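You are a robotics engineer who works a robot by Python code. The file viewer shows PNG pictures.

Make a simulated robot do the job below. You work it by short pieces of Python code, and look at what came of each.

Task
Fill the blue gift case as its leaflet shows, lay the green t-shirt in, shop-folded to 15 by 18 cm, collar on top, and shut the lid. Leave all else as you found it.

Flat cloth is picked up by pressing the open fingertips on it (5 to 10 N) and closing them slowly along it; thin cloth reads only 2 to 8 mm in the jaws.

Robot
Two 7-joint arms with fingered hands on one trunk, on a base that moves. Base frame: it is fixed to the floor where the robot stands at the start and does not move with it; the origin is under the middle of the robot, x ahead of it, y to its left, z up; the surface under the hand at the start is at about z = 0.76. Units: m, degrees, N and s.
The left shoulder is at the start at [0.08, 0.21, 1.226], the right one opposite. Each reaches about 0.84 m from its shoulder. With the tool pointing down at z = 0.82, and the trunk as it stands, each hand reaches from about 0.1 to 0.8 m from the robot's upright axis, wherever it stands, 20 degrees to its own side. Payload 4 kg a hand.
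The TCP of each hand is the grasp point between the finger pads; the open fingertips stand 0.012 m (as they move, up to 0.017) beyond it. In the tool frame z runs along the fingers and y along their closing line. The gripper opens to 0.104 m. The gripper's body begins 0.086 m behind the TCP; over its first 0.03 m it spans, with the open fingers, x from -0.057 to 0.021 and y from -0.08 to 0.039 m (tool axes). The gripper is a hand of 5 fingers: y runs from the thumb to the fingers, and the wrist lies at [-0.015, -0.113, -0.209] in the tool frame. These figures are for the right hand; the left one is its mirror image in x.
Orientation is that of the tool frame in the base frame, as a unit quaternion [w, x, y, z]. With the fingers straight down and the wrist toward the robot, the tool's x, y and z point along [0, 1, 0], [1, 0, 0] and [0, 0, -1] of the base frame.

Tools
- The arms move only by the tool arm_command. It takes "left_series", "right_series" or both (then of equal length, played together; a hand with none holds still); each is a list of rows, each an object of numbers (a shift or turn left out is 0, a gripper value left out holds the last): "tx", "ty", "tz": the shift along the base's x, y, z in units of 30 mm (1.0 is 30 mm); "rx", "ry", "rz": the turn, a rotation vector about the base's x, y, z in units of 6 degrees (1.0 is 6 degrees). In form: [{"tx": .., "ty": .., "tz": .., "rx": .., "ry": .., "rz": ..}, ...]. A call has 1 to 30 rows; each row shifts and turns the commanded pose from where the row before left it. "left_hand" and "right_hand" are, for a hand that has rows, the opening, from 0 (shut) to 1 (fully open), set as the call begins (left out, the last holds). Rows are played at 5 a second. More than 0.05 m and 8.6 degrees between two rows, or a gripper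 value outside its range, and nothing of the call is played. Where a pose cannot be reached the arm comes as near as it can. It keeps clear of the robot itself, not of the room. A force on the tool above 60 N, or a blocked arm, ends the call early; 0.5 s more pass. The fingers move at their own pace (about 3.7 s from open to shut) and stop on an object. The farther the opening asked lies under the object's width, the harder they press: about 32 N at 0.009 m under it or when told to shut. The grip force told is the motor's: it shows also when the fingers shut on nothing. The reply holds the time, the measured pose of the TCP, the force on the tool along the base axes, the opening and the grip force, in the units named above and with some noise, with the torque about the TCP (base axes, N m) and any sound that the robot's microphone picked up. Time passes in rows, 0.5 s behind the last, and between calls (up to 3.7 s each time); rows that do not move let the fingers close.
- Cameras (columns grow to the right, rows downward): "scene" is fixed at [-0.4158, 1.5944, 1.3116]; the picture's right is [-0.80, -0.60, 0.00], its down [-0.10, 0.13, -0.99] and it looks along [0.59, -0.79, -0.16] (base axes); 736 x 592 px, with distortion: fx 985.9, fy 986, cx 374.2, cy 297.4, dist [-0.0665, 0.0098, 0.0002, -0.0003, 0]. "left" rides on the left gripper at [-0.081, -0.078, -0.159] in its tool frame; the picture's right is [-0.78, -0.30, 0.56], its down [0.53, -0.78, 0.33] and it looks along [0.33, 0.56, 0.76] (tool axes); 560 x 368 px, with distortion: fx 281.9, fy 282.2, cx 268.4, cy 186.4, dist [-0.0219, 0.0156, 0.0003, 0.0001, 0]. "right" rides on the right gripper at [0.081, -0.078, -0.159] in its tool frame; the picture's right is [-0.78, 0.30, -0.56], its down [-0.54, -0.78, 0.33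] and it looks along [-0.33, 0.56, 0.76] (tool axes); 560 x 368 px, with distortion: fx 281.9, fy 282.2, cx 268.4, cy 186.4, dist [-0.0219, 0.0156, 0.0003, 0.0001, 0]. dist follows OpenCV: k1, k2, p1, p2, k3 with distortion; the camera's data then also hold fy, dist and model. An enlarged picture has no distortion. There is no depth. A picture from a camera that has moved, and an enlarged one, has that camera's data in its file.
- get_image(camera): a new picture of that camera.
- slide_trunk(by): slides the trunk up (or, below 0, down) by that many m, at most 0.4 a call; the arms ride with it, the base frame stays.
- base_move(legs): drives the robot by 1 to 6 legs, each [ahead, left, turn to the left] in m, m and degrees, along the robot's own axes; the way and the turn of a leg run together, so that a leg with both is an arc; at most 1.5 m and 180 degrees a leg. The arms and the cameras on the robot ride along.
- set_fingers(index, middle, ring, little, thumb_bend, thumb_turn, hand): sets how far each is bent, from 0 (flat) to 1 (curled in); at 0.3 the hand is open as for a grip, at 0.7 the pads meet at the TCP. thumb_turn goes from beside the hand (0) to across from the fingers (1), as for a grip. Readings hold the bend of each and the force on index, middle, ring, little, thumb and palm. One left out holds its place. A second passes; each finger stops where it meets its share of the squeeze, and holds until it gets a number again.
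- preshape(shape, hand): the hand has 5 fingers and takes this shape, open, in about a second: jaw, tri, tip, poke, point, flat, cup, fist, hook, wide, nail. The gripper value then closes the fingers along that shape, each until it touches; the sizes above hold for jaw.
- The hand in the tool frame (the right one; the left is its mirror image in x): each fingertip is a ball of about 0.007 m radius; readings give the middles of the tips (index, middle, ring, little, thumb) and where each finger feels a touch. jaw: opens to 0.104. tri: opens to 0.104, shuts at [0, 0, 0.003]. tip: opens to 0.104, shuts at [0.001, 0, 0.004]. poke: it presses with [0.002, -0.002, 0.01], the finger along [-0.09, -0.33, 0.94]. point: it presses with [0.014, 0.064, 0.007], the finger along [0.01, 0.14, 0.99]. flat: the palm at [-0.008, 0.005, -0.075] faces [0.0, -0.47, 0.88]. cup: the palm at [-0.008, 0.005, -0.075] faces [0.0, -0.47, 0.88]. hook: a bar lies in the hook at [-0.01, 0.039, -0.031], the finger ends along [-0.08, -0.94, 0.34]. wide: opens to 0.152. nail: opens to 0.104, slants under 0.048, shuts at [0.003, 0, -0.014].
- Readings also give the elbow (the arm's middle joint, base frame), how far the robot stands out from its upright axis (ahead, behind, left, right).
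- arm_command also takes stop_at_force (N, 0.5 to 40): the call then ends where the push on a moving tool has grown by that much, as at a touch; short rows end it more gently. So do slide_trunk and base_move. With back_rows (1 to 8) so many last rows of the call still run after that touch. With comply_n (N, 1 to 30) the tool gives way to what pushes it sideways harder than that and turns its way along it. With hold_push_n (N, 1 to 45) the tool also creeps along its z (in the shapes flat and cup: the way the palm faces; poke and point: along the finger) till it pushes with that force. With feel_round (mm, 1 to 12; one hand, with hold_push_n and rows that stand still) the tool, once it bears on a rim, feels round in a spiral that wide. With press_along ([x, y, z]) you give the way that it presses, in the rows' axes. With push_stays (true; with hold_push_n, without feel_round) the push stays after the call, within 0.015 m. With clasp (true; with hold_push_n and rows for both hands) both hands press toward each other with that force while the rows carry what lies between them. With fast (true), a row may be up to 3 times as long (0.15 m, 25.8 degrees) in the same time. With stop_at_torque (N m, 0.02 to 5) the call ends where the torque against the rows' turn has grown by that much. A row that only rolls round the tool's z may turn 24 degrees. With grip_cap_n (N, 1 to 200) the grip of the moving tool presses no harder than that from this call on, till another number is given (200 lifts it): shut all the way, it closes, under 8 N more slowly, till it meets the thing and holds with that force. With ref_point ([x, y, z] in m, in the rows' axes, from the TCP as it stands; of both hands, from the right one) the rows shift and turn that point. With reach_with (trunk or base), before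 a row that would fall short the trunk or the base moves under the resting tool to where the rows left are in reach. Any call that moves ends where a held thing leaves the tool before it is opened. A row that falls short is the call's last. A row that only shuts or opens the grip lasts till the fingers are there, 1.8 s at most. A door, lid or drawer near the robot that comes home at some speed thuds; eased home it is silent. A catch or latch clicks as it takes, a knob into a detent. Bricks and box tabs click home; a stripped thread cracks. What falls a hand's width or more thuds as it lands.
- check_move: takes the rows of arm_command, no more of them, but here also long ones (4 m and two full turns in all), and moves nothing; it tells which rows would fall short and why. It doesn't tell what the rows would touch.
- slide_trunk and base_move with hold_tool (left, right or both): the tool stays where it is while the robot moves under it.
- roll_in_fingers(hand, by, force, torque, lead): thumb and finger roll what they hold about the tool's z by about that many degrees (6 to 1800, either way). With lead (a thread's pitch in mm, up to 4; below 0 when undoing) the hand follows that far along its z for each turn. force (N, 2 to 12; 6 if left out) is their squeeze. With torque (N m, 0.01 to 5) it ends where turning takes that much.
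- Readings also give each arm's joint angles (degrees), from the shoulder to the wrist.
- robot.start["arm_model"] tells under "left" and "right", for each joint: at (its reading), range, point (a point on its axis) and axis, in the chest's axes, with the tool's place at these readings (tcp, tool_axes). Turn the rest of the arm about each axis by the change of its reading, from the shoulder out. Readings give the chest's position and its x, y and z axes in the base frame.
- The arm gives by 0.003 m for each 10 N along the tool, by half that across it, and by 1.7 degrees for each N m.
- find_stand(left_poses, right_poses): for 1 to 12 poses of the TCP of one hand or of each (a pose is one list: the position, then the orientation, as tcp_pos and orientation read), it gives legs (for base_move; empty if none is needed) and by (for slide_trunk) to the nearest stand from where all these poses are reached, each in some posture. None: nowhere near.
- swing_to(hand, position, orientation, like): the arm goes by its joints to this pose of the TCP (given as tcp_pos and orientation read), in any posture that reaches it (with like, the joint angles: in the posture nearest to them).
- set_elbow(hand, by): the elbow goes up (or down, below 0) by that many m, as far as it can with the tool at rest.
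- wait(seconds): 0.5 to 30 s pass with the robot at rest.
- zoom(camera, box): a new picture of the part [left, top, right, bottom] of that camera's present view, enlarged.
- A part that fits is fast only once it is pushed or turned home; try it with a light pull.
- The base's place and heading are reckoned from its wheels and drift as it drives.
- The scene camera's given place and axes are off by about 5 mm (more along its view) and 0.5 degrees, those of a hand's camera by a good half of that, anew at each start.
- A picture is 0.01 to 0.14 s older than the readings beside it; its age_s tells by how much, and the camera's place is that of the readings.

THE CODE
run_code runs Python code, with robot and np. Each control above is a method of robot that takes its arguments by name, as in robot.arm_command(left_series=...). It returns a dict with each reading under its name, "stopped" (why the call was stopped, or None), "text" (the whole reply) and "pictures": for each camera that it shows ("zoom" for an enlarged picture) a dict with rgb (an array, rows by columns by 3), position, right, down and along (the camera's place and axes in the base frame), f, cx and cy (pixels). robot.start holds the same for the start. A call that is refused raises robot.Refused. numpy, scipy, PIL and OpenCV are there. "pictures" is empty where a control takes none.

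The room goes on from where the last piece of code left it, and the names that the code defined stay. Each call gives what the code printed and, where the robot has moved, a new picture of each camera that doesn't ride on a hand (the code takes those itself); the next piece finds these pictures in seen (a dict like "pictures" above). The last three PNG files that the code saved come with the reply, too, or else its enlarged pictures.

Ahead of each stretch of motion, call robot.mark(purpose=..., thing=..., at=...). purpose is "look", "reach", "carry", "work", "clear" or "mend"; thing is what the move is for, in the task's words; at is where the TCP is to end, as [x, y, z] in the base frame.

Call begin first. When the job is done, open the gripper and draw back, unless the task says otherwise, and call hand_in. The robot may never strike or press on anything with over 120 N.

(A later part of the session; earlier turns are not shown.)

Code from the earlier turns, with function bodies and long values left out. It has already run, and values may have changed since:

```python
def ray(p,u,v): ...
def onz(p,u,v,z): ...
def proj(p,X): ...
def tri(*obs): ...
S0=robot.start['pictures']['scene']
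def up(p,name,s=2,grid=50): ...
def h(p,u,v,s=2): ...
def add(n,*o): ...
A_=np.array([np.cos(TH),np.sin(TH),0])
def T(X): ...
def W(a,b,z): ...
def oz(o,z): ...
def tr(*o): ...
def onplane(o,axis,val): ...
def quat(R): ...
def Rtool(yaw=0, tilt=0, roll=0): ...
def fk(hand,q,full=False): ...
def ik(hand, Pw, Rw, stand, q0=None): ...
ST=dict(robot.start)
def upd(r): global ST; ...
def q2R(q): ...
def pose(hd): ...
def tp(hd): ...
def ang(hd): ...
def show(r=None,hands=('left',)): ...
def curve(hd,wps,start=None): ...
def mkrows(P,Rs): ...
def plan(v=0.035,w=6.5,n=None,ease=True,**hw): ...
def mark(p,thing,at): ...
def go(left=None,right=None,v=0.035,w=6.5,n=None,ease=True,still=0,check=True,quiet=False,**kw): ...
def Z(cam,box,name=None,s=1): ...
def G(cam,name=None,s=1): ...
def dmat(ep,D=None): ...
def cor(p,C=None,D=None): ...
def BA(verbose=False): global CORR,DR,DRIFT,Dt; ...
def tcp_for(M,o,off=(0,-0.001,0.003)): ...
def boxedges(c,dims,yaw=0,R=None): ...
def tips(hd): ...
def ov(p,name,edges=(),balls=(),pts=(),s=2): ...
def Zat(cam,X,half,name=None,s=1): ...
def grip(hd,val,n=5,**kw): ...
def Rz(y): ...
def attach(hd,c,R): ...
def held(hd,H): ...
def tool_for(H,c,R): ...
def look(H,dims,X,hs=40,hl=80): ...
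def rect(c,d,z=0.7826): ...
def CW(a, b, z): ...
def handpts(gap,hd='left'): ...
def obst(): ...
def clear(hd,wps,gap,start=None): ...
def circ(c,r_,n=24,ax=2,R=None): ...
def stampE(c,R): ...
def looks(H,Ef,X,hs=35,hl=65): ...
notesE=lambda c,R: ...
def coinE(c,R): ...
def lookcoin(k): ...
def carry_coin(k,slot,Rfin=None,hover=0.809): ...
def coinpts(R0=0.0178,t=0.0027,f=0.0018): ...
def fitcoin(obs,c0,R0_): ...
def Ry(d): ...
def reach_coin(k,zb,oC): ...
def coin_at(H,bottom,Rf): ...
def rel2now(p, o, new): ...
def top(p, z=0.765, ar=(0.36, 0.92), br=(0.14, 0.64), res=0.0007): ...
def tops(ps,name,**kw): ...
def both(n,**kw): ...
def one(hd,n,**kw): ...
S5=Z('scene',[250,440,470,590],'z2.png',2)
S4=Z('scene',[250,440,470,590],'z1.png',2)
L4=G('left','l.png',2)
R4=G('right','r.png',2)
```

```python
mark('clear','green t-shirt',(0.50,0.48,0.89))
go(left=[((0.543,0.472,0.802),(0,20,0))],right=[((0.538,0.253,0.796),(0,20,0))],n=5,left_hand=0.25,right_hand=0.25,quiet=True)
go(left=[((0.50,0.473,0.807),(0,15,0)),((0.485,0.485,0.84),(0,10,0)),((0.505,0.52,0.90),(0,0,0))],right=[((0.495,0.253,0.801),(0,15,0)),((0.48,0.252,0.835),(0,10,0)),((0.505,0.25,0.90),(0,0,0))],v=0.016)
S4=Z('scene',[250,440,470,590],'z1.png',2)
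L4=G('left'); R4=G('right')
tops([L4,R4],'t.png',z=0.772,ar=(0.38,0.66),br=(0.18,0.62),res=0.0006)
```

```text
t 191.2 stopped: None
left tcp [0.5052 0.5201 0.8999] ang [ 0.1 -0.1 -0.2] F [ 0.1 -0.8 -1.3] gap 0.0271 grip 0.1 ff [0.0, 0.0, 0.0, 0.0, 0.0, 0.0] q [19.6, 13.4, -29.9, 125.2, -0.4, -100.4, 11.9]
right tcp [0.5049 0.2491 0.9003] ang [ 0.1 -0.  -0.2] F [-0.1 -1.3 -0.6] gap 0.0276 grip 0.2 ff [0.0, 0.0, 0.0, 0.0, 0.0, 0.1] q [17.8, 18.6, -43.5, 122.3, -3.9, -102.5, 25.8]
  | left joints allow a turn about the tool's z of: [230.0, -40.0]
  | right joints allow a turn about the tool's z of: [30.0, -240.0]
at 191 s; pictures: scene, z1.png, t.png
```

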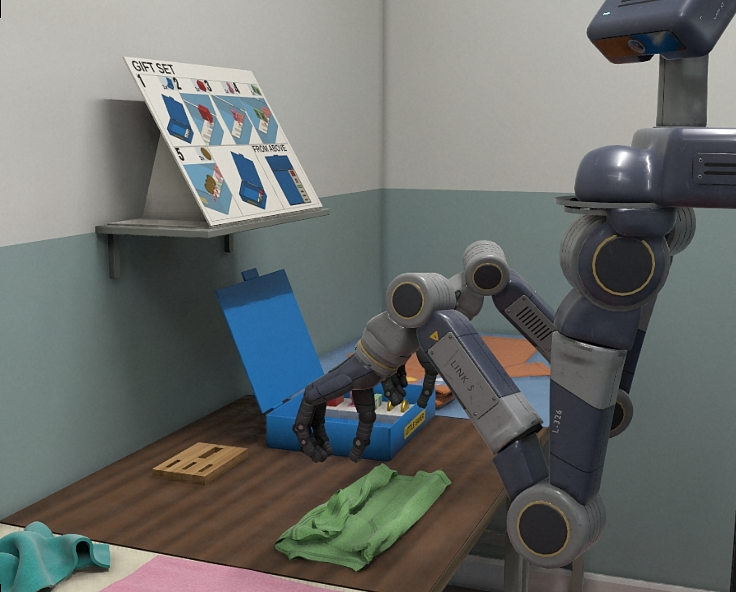

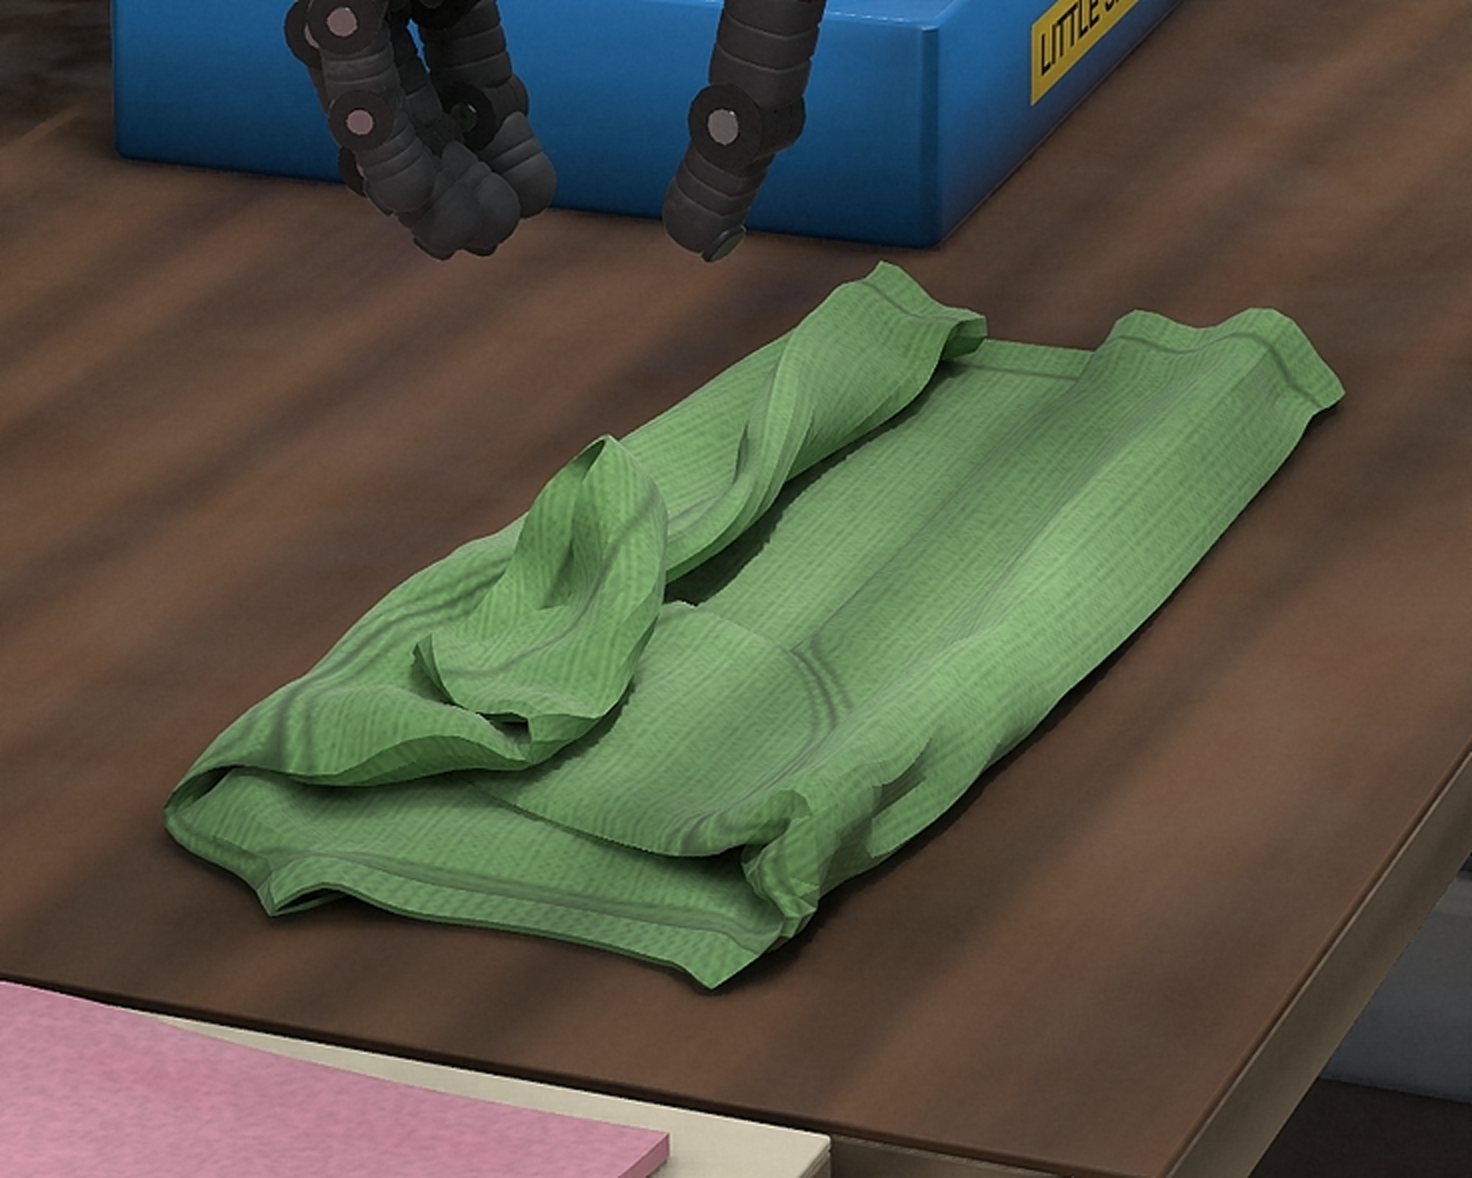

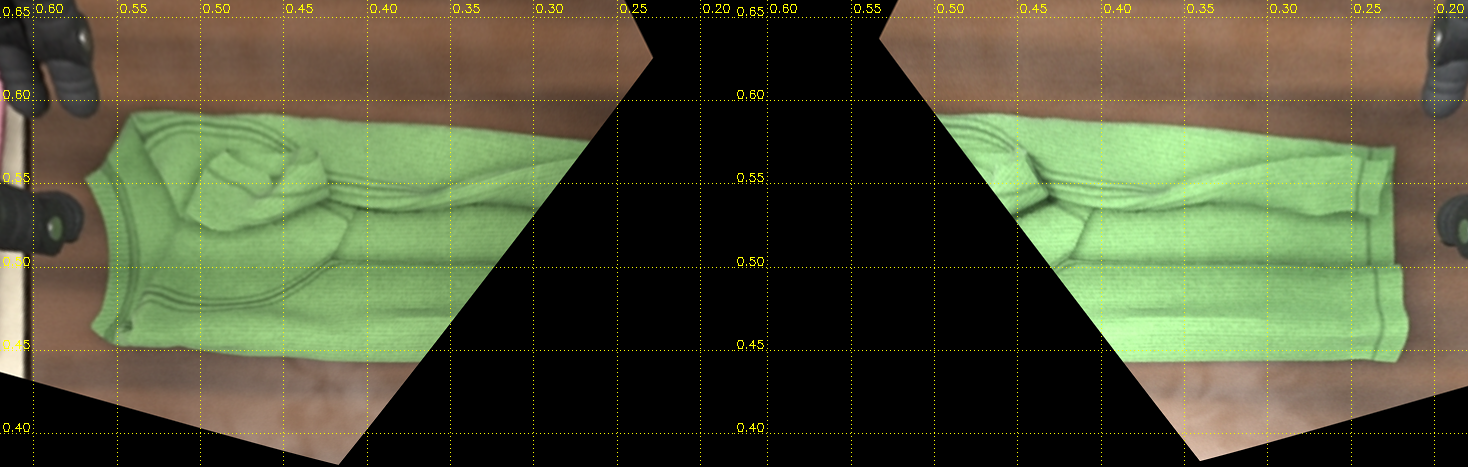

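```python
Ls=Zat('left',(0.55,0.47,0.785),85,'z1.png',2); Rs_=Zat('right',(0.55,0.29,0.78),110,'z2.png',2); Ss=Z('scene',[295,485,365,545],'z3.png',2)
```

```text
at 191 s; pictures: z1.png, z2.png, z3.png
```

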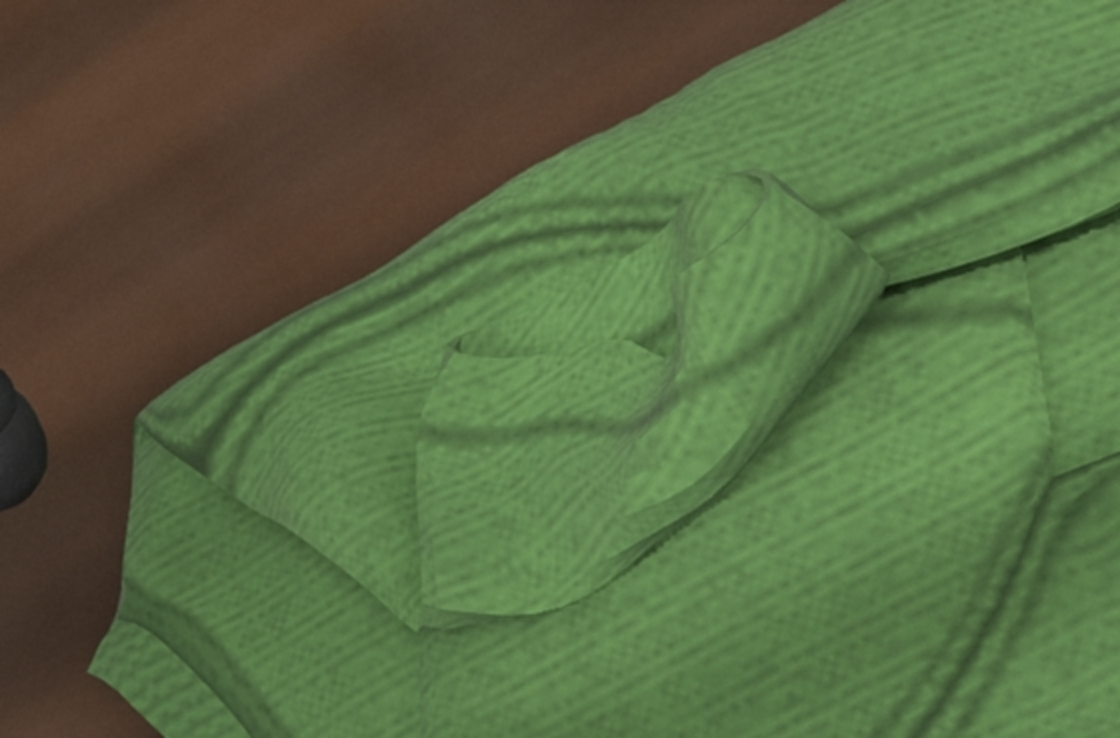

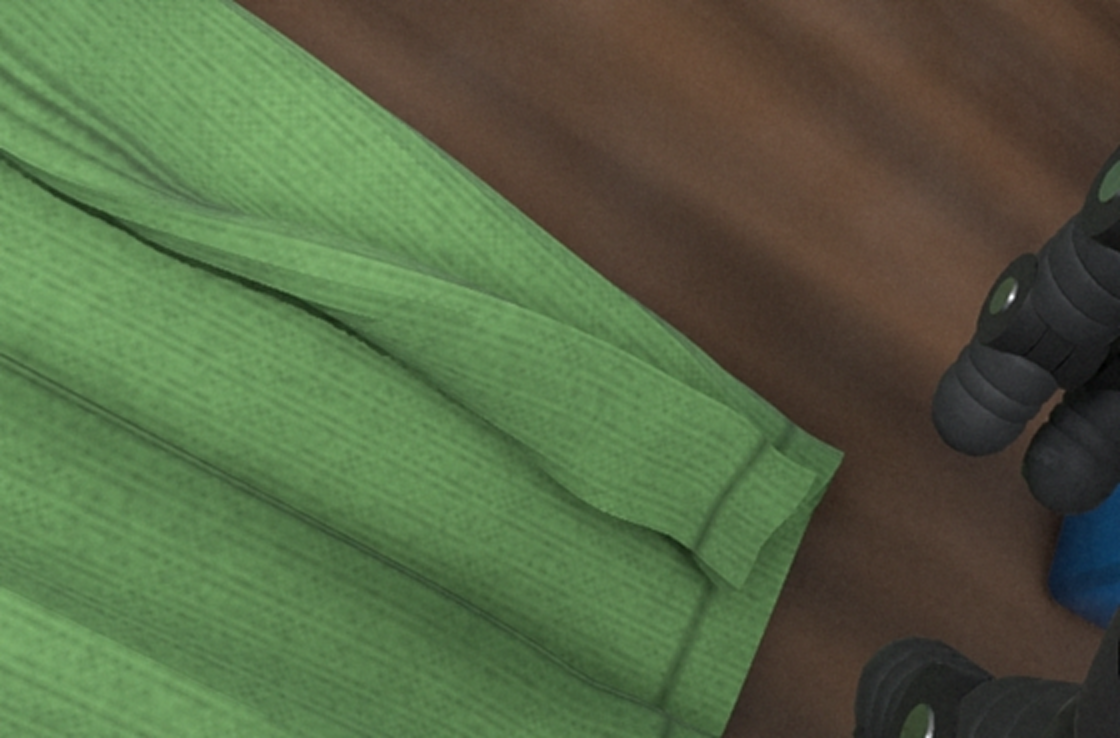

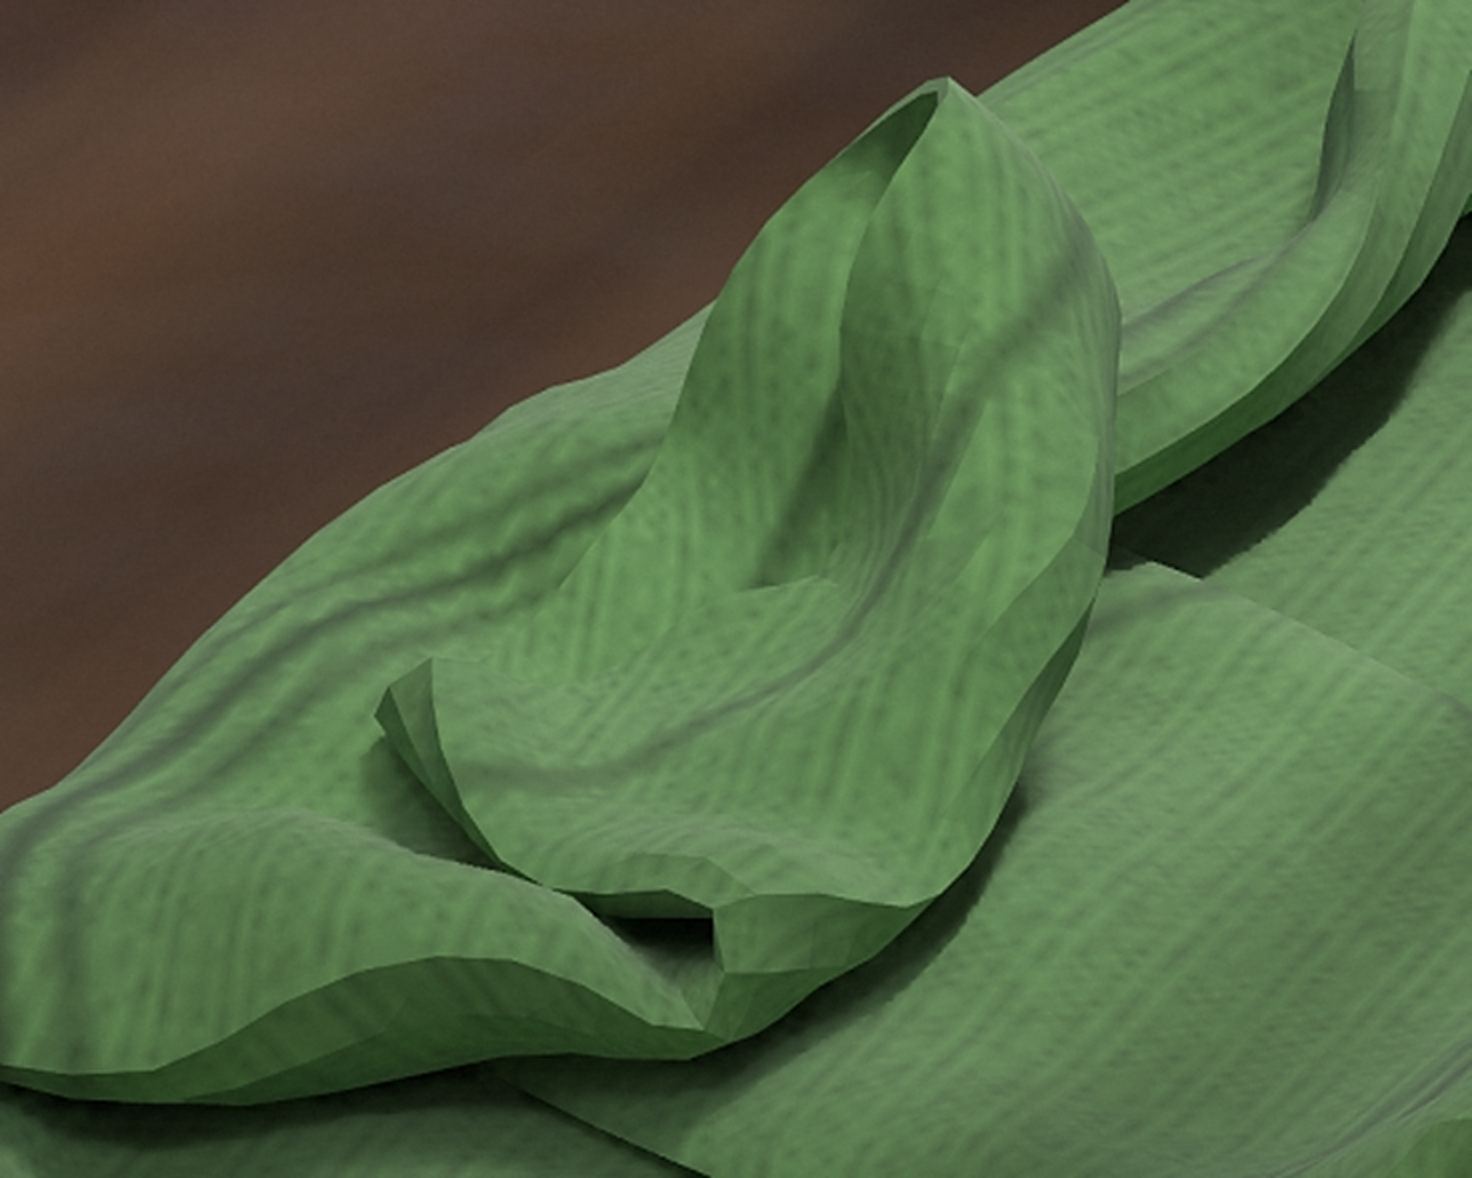

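```python
for n,a,b in [('top',(752,176),(947,78)),('tip',(457,342),(432,658)),('mid edge',(628,339),(815,576)),('apex',(416,630),(700,1055)),('sleeve1 corner',(1025,256),(1150,562))]: print(n,tr(h(Ls,*a),h(Ss,*b)))
print('shoulder',tr(h(Ls,137,418),h(S4,168,805)),'collarF',tr(h(Ls,89,670),h(S4,274,914)))
print('hem tail',tr(h(Rs_,741,588),h(S4,985,322)),tr(h(Rs_,822,476),h(S4,881,262)))
def chk(left,right,n=None):
    rows=plan(0.05,8,n,False,**{k:v for k,v in (('left',left),('right',right)) if v}); return robot.check_move(**rows)['text']
oL=(-90,2,-4); oRr=(90,2,-8)
print(Rtool(*oL)[:,2]@A_,Rtool(*oRr)[:,2]@A_)
print(chk([((0.56,0.40,0.86),(-70,0,0)),((0.553,0.257,0.78),oL),((0.553,0.36,0.87),oL),((0.553,0.47,0.81),oL)],[((0.46,0.2,0.86),(70,0,0)),((0.462,0.257,0.78),oRr),((0.462,0.36,0.87),oRr),((0.462,0.47,0.81),oRr)]))
```

```text
top (array([0.5447, 0.4313, 0.8155]), [0.0019, 0.0019])
tip (array([0.5619, 0.481 , 0.7871]), [0.0006, 0.0006])
mid edge (array([0.5448, 0.4578, 0.7879]), [0.0028, 0.0028])
apex (array([0.5281, 0.5109, 0.7746]), [0.0006, 0.0006])
sleeve1 corner (array([0.5368, 0.4063, 0.7691]), [0.0009, 0.0009])
shoulder (array([0.5917, 0.5422, 0.7698]), [0.0003, 0.0003]) collarF (array([0.5543, 0.5715, 0.7654]), [0.0006, 0.0006])
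hem tail (array([0.5296, 0.2345, 0.7763]), [0.0003, 0.0003]) (array([0.5571, 0.2315, 0.7868]), [0.0, 0.0])
-0.06975647374412529 0.1391731009600654
every row is in reach
left fingertips at the last pose, as now bent (base frame): [[0.408, 0.578, 0.807], [0.424, 0.582, 0.806], [0.44, 0.585, 0.809], [0.457, 0.588, 0.82], [0.403, 0.619, 0.806]]
right fingertips at the last pose, as now bent (base frame): [[0.311, 0.593, 0.805], [0.327, 0.597, 0.808], [0.343, 0.602, 0.814], [0.355, 0.607, 0.828], [0.328, 0.554, 0.806]]
at 191 s; pictures: scene
```

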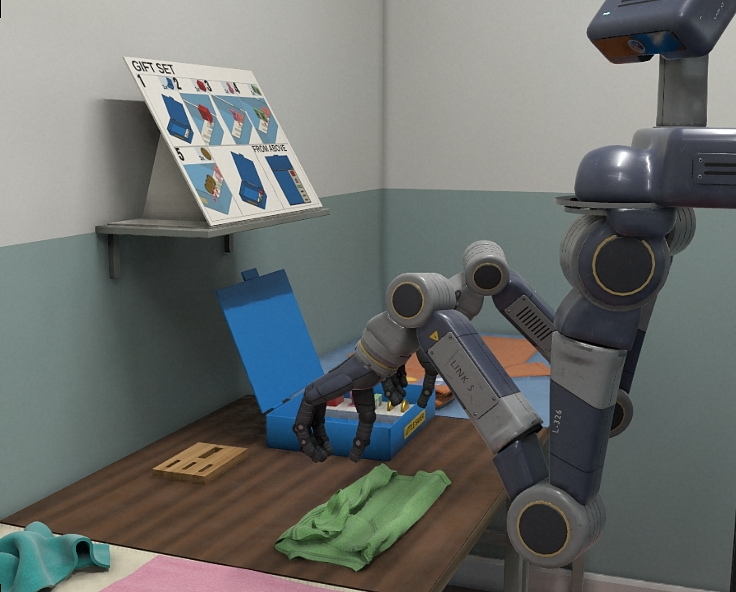

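```python
mark('work','green t-shirt',(0.447,0.452,0.80))
ol=(0,-6,-4); orr=(0,-6,4)
go(left=[((0.535,0.465,0.845),ol),((0.542,0.452,0.797),ol)],right=[((0.53,0.262,0.845),orr),((0.537,0.268,0.796),orr)],n=10,left_hand=0.7,right_hand=0.7,quiet=True)
go(left=[((0.532,0.452,0.7945),ol),((0.47,0.452,0.7925),ol),((0.445,0.452,0.798),ol),((0.45,0.455,0.83),ol),((0.50,0.47,0.875),(-10,0,0))],
   right=[((0.527,0.268,0.794),orr),((0.47,0.268,0.792),orr),((0.452,0.268,0.798),orr),((0.45,0.262,0.83),orr),((0.46,0.24,0.875),(10,0,0))],v=0.011)
S4=Z('scene',[250,440,470,590],'z1.png',2)
L4=G('left'); R4=G('right')
tops([L4,R4],'t.png',z=0.772,ar=(0.38,0.66),br=(0.18,0.62),res=0.0006)
```

```text
t 198.5 stopped: None
left tcp [0.5009 0.4701 0.8757] ang [-9.8 -0.2  0.1] F [ 0.2 -0.7 -1.6] gap 0.0706 grip 0.0 ff [0.1, 0.0, 0.0, 0.1, 0.1, 0.0] q [17.1, 10.1, -35.1, 122.1, -0.2, -94.0, 9.8]
right tcp [0.4597 0.2398 0.8756] ang [ 9.9 -0.2  0.3] F [ 1.7 -0.3  1.4] gap 0.072 grip 0.0 ff [0.1, 0.0, 0.0, 0.1, 0.0, 0.0] q [21.0, 1.0, -37.9, 129.8, -3.3, -93.9, 5.8]
  | left joints allow a turn about the tool's z of: [230.0, -50.0]
  | right joints allow a turn about the tool's z of: [40.0, -240.0]
at 199 s; pictures: scene, z1.png, t.png
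```

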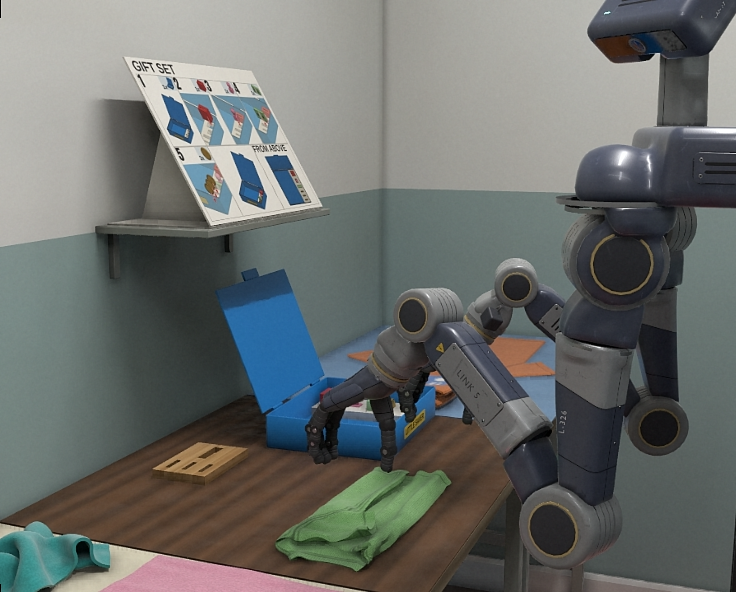

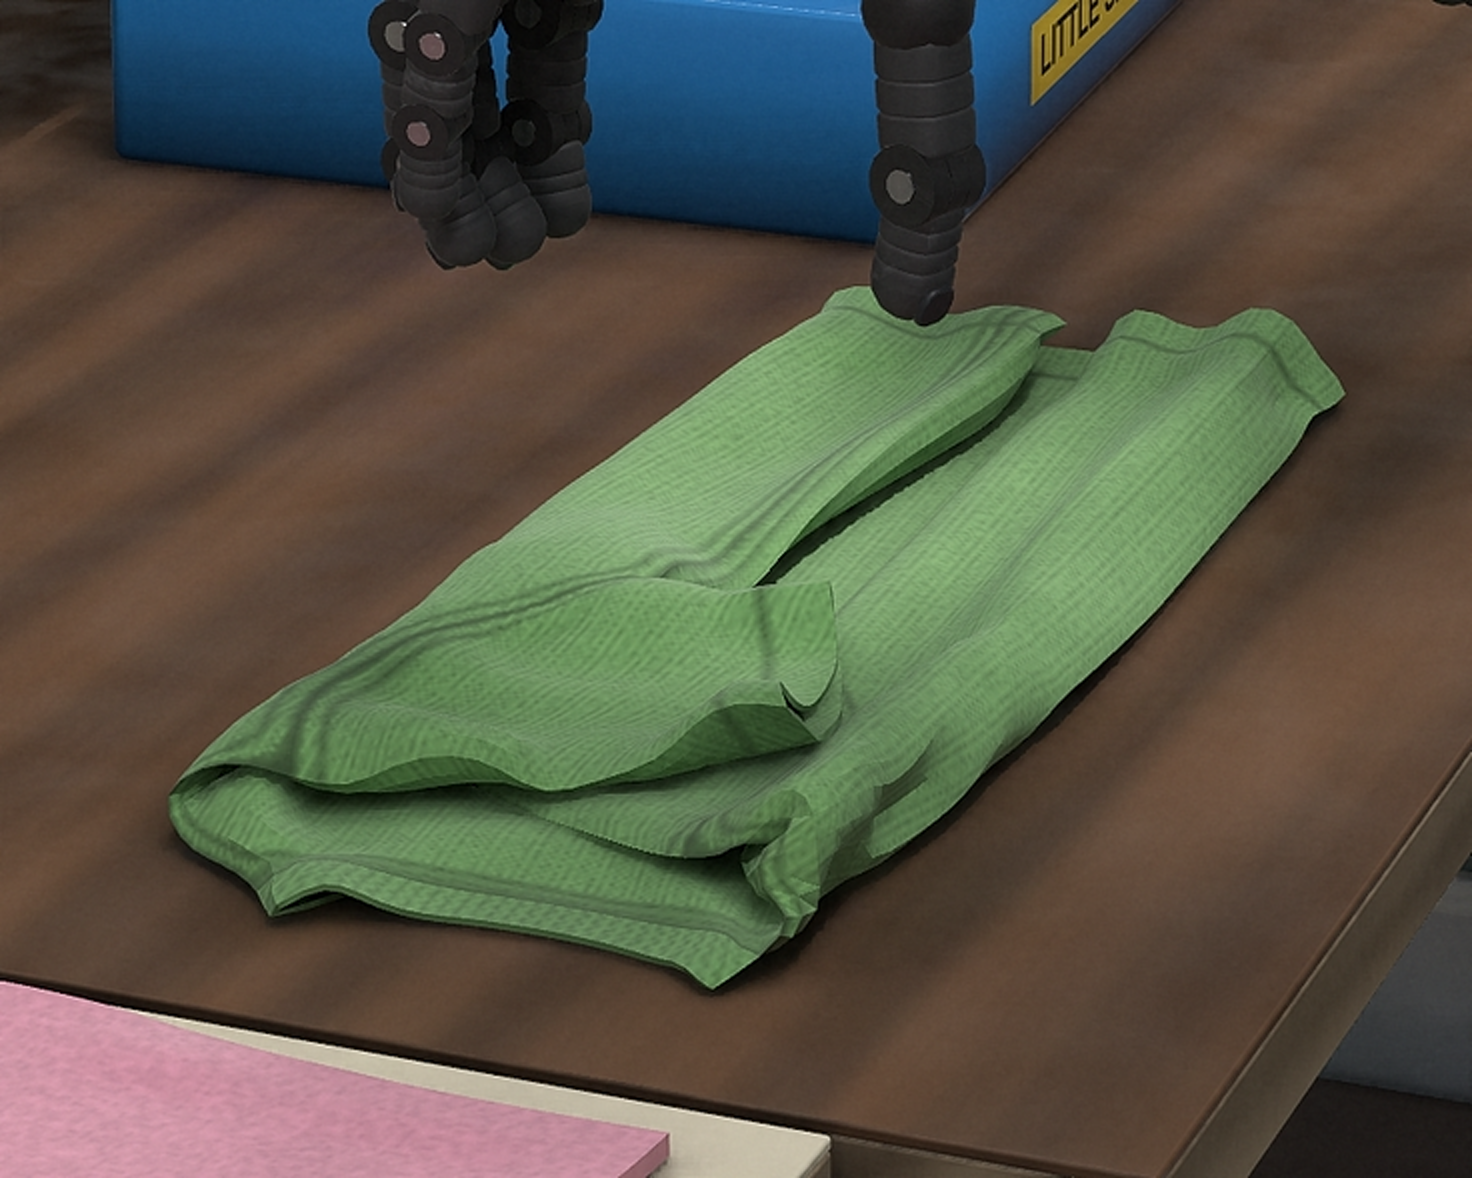

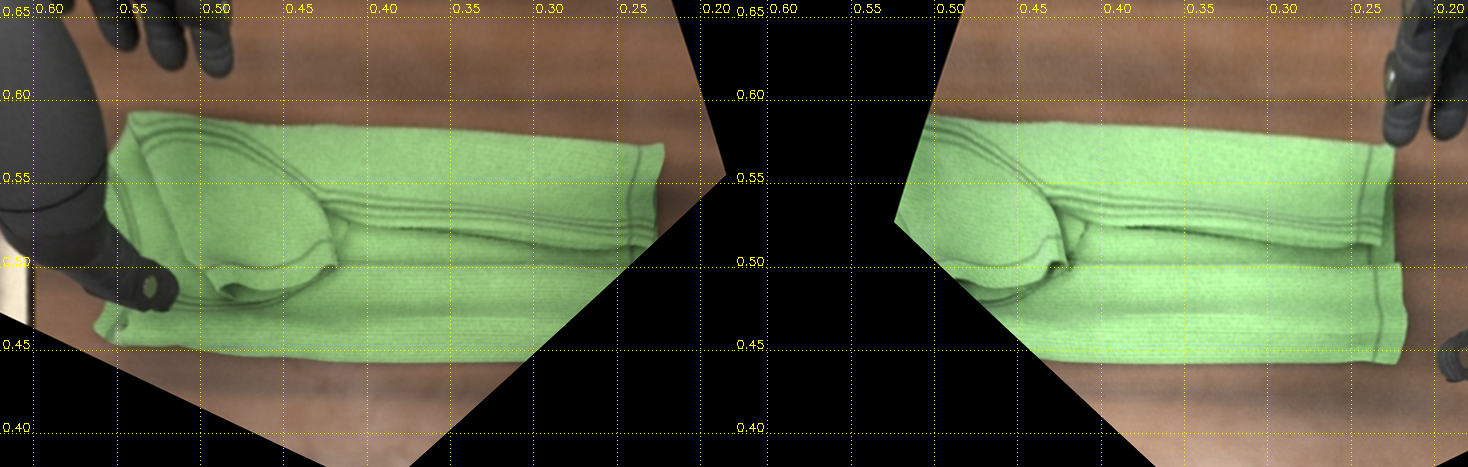

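```python
oL=(-90,2,-4); oRr=(90,2,-8)
mark('reach','green t-shirt',(0.552,0.263,0.775))
go(left=[((0.545,0.38,0.865),(-55,0,-2)),((0.553,0.275,0.825),oL),((0.552,0.263,0.786),oL)],right=[((0.458,0.235,0.855),(62,0,-5)),((0.461,0.255,0.82),oRr),((0.463,0.260,0.786),oRr)],v=0.02,w=6,left_hand=0.39,right_hand=0.39)
print(ST['left_fingertips'],ST['right_fingertips'])
mark('work','green t-shirt',(0.552,0.263,0.774))
both(6,hold_push_n=6)
L4=G('left','l.png',2); R4=G('right','r.png',2); Z('scene',[320,420,480,540],'z1.png');
```

```text
t 203.0 stopped: None
left tcp [0.5517 0.2626 0.7861] ang [-90.2   2.1  -4.1] F [0.8 1.3 0.7] gap 0.0403 grip 0.0 ff [0.1, 0.0, 0.0, 0.0, 0.0, 0.0] q [-4.4, 41.1, -36.2, 61.8, 57.0, -76.3, -55.0]
right tcp [0.463  0.2595 0.7861] ang [90.   2.1 -7.9] F [ 2.2 -0.1  0.1] gap 0.0412 grip 0.0 ff [0.1, 0.0, 0.0, 0.0, 0.0, 0.0] q [29.0, 6.8, -29.7, 103.1, 42.8, -97.5, -81.8]
  | left joints allow a turn about the tool's z of: [60.0, -110.0]
  | right joints allow a turn about the tool's z of: [60.0, -190.0]
[[-0.0059, 0.0268, 0.0047], [0.0108, 0.0273, 0.0043], [0.0271, 0.0282, 0.0004], [0.0434, 0.03, -0.0113], [0.0001, -0.0279, 0.0032]] [[0.0068, 0.0268, 0.0035], [-0.0113, 0.0277, 0.0046], [-0.0274, 0.0272, 0.0001], [-0.0433, 0.0302, -0.0122], [0.0, -0.028, 0.0025]]
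t 204.7 stopped: None
left tcp [0.551  0.2618 0.7757] ang [-90.2   2.1  -3.9] F [0.5 1.1 5.1] gap 0.0403 grip 0.0 ff [0.0, 0.1, 0.0, 0.0, 0.1, 0.0] q [-4.7, 40.4, -36.2, 60.6, 56.8, -74.8, -56.1]
right tcp [0.4638 0.2601 0.7767] ang [90.  2. -8.] F [ 1.8 -0.4  2.1] gap 0.0414 grip 0.0 ff [0.0, 0.1, 0.0, 0.1, 0.0, 0.0] q [29.0, 6.2, -29.7, 101.7, 42.3, -96.0, -83.3]
  | left joints allow a turn about the tool's z of: [50.0, -110.0]
  | right joints allow a turn about the tool's z of: [70.0, -190.0]
at 205 s; pictures: scene, l.png, r.png, z1.png
```

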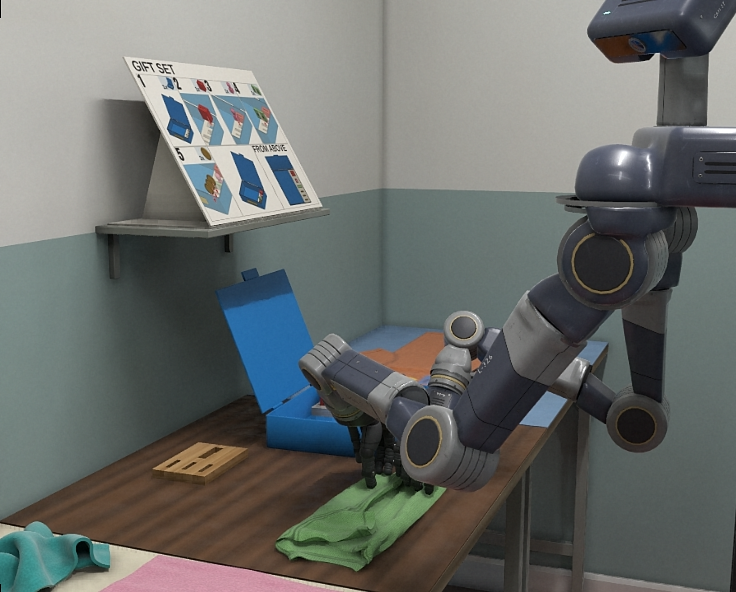

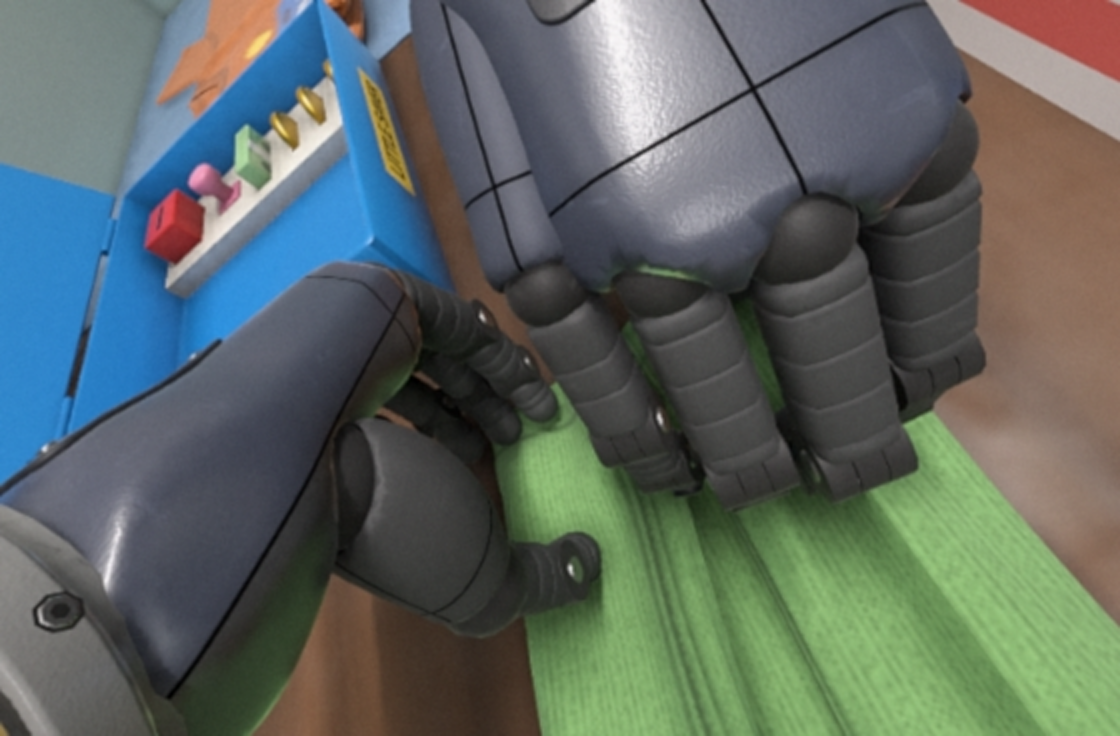

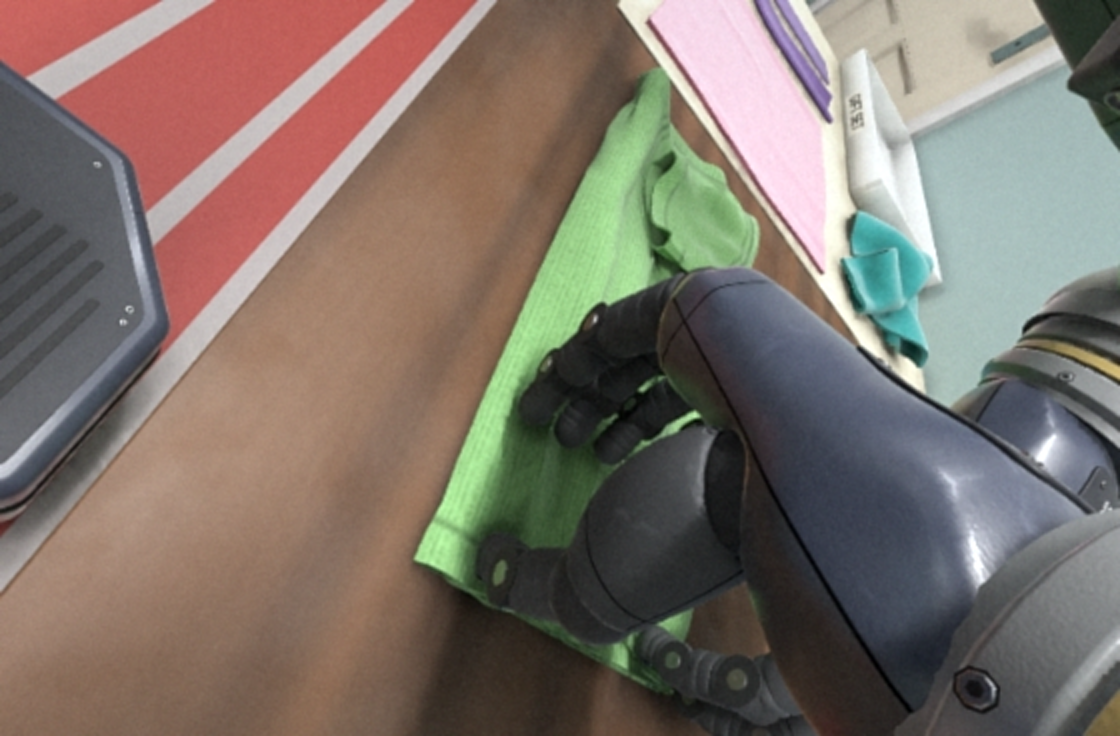

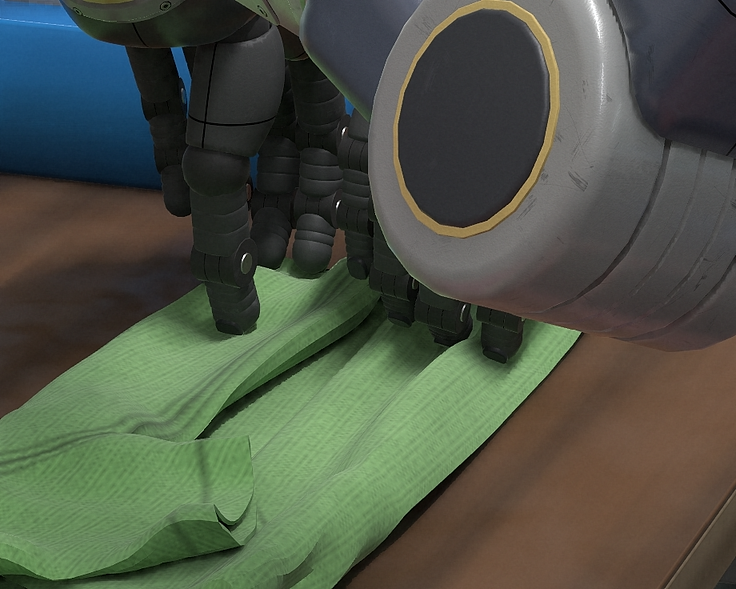

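```python
both(3,hold_push_n=7)
both(9,hold_push_n=7,left_hand=0.0,right_hand=0.0)
print(ST['left_fingertips'],ST['right_fingertips'])
Zat('left',tp('left'),100,'l.png',2); Zat('right',tp('right'),100,'r.png',2); Z('scene',[320,440,470,560],'z1.png');
```

```text
t 205.7 stopped: None
left tcp [0.5511 0.2615 0.7754] ang [-90.2   2.3  -3.9] F [-0.6  1.8  7.1] gap 0.0409 grip 0.2 ff [0.0, 0.1, 0.1, 0.1, 0.0, 0.1] q [-4.8, 40.5, -36.2, 60.3, 56.9, -74.6, -56.3]
right tcp [0.464  0.2601 0.776 ] ang [90.   1.8 -8. ] F [ 0.1 -0.8  5.3] gap 0.0398 grip 0.1 ff [0.0, 0.0, 0.1, 0.0, 0.0, 0.0] q [28.9, 6.3, -29.7, 101.5, 42.1, -95.8, -83.2]
  | left joints allow a turn about the tool's z of: [50.0, -110.0]
  | right joints allow a turn about the tool's z of: [70.0, -190.0]
t 209.8 stopped: None
left tcp [0.5509 0.2607 0.7752] ang [-90.2   2.5  -3.9] F [-3.1  0.3  8.6] gap 0.0 grip 16.2 ff [0.1, 0.0, 0.1, 0.1, 0.0, 0.0] q [-4.9, 40.4, -36.1, 60.2, 57.1, -74.5, -56.5]
right tcp [0.4644 0.2602 0.7761] ang [90.   2.  -8.3] F [ 2.4 -0.8  6.8] gap 0.0 grip 15.7 ff [0.0, 0.1, 0.0, 0.0, 0.0, 0.0] q [29.0, 6.2, -29.6, 101.5, 42.2, -95.7, -83.5]
  | left joints allow a turn about the tool's z of: [50.0, -110.0]
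  | right joints allow a turn about the tool's z of: [70.0, -190.0]
[[-0.0046, 0.0056, 0.0043], [0.0111, 0.0071, 0.0045], [0.0269, 0.0, 0.0012], [0.0428, 0.0006, -0.0119], [0.0007, -0.0111, 0.0032]] [[0.0051, 0.0032, 0.0042], [-0.0101, 0.0049, 0.0045], [-0.0283, -0.0002, 0.001], [-0.0424, 0.0023, -0.0122], [-0.0016, -0.0116, 0.0037]]
at 211 s; pictures: scene, l.png, r.png, z1.png
```

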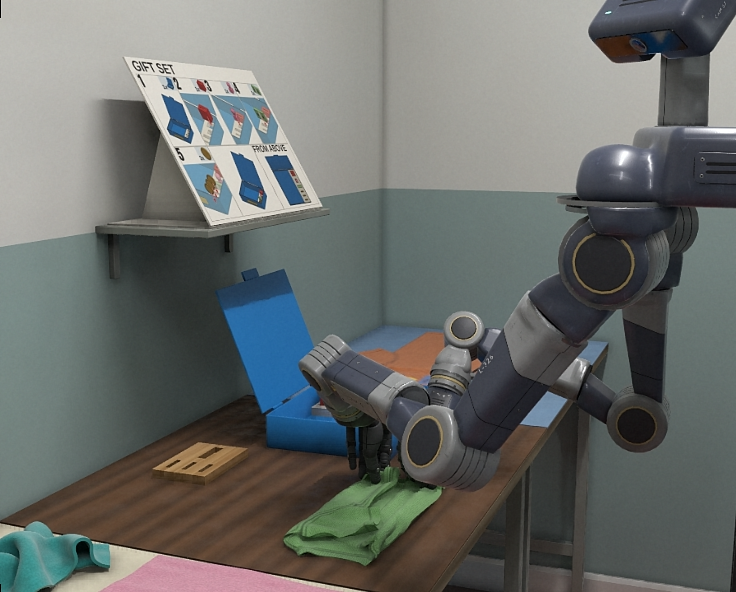

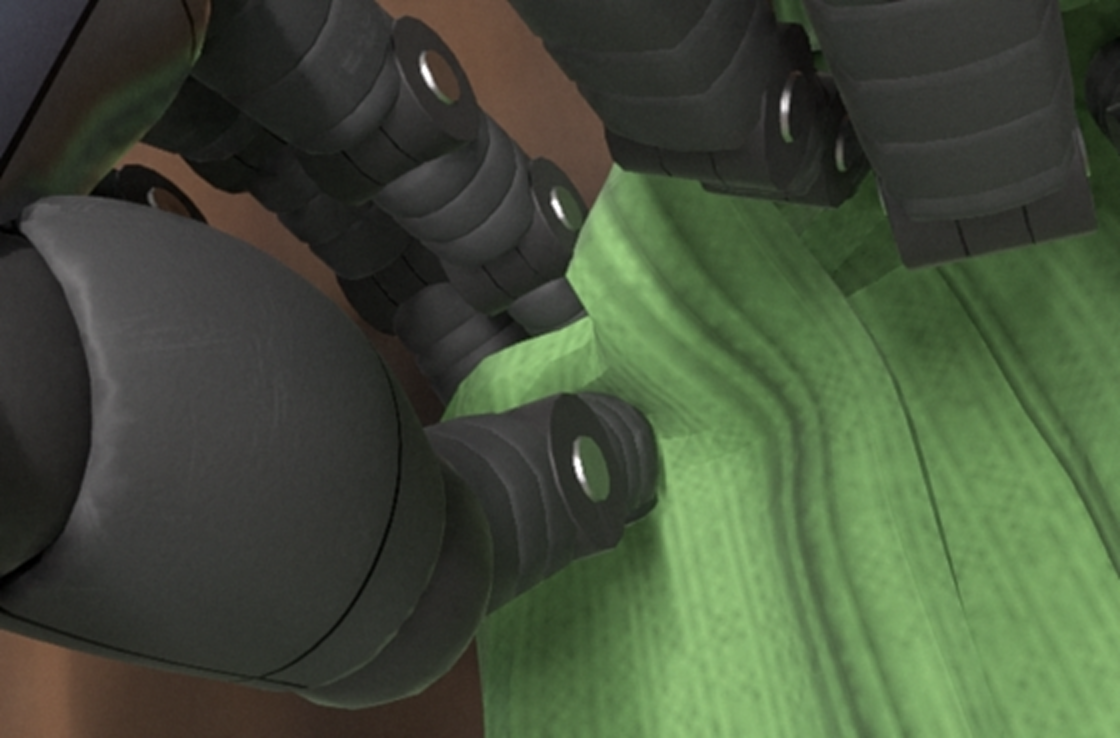

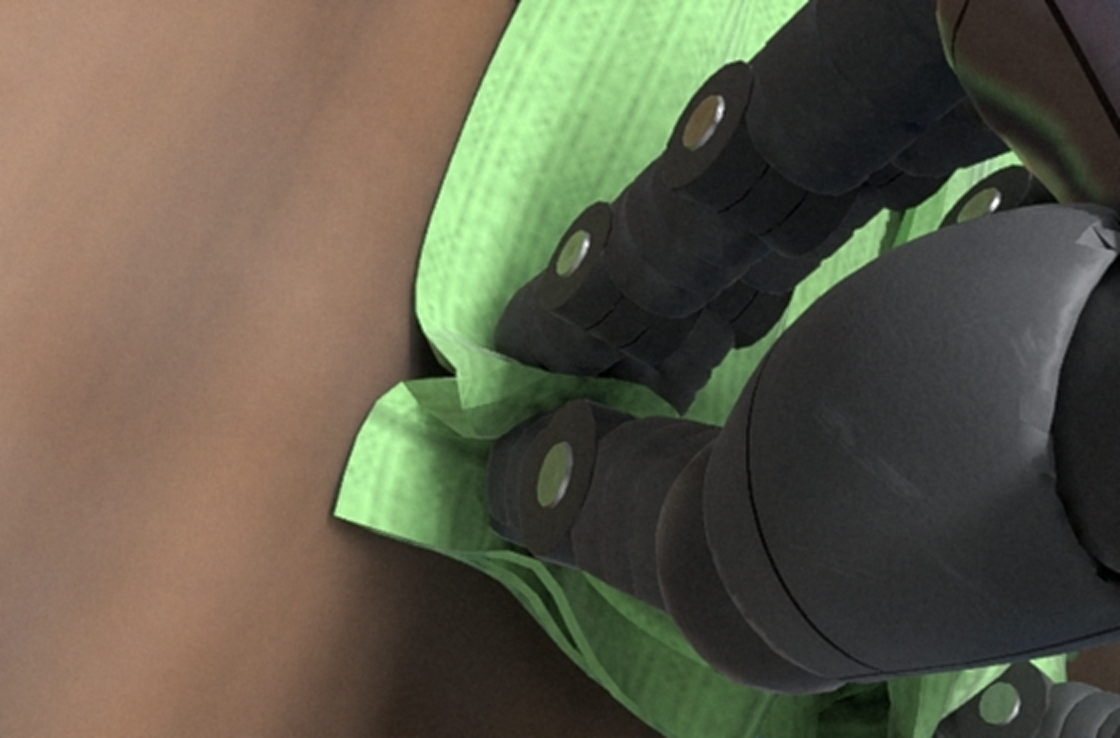

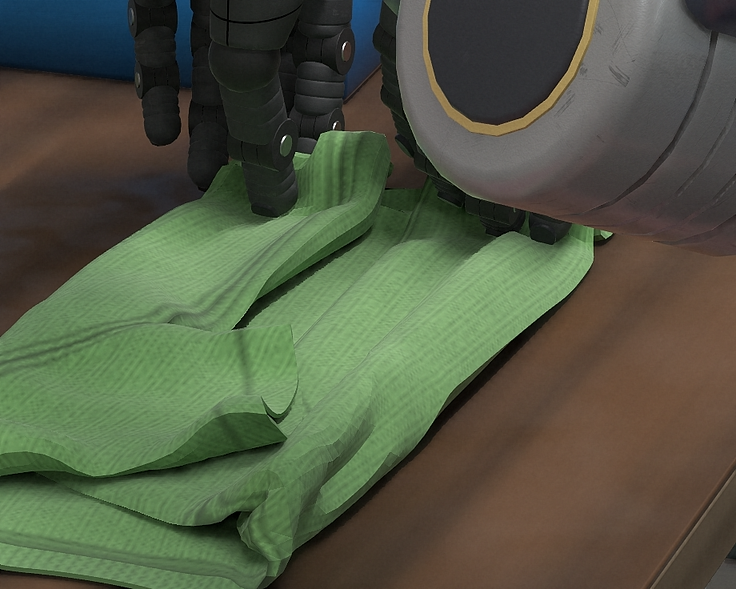

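```python
S4=Z('scene',[250,440,470,590],'z1.png',2)
print(oz((S0|{'cam':'scene'},366,565),0.765),oz((S0,357,571),0.765))
mark('work','green t-shirt',(0.559,0.459,0.812))
path=[(0.0,0.272,0.80),(0.002,0.318,0.845),(0.005,0.375,0.87),(0.007,0.425,0.852),(0.008,0.457,0.816)]
tl=[2,5,9,13,15]; trr=[2,0,-3,-6,-8]
go(left=[((0.551+da,b,z),(-90,t,-4)) for (da,b,z),t in zip(path,tl)],right=[((0.4635+da,b,z),(90,t,-8)) for (da,b,z),t in zip(path,trr)],v=0.013)
L4=G('left','l.png',2); R4=G('right','r.png',2); S4=Z('scene',[250,440,470,590],'z1.png',2)
```

```text
[0.4577 0.5495 0.765 ] [0.4618 0.5699 0.765 ]
t 218.9 stopped: None
left tcp [0.5583 0.4588 0.8111] ang [-90.1  15.   -4.1] F [-1.6 -1.3 -1.1] gap 0.0 grip 16.2 ff [0.0, 0.0, 0.0, 0.0, 0.1, 0.0] q [23.1, 33.1, -25.8, 69.6, 66.7, -97.9, -79.0]
right tcp [0.4721 0.4566 0.8131] ang [89.9 -8.  -8. ] F [ 2.1 -0.5  0.8] gap 0.0 grip 16.0 ff [0.0, 0.0, 0.0, 0.0, 0.1, 0.1] q [-7.0, 30.2, -42.2, 89.8, 33.0, -84.0, -38.5]
  | left joints allow a turn about the tool's z of: [110.0, -120.0]
  | right joints allow a turn about the tool's z of: [140.0, -120.0]
at 220 s; pictures: scene, l.png, r.png, z1.png
```

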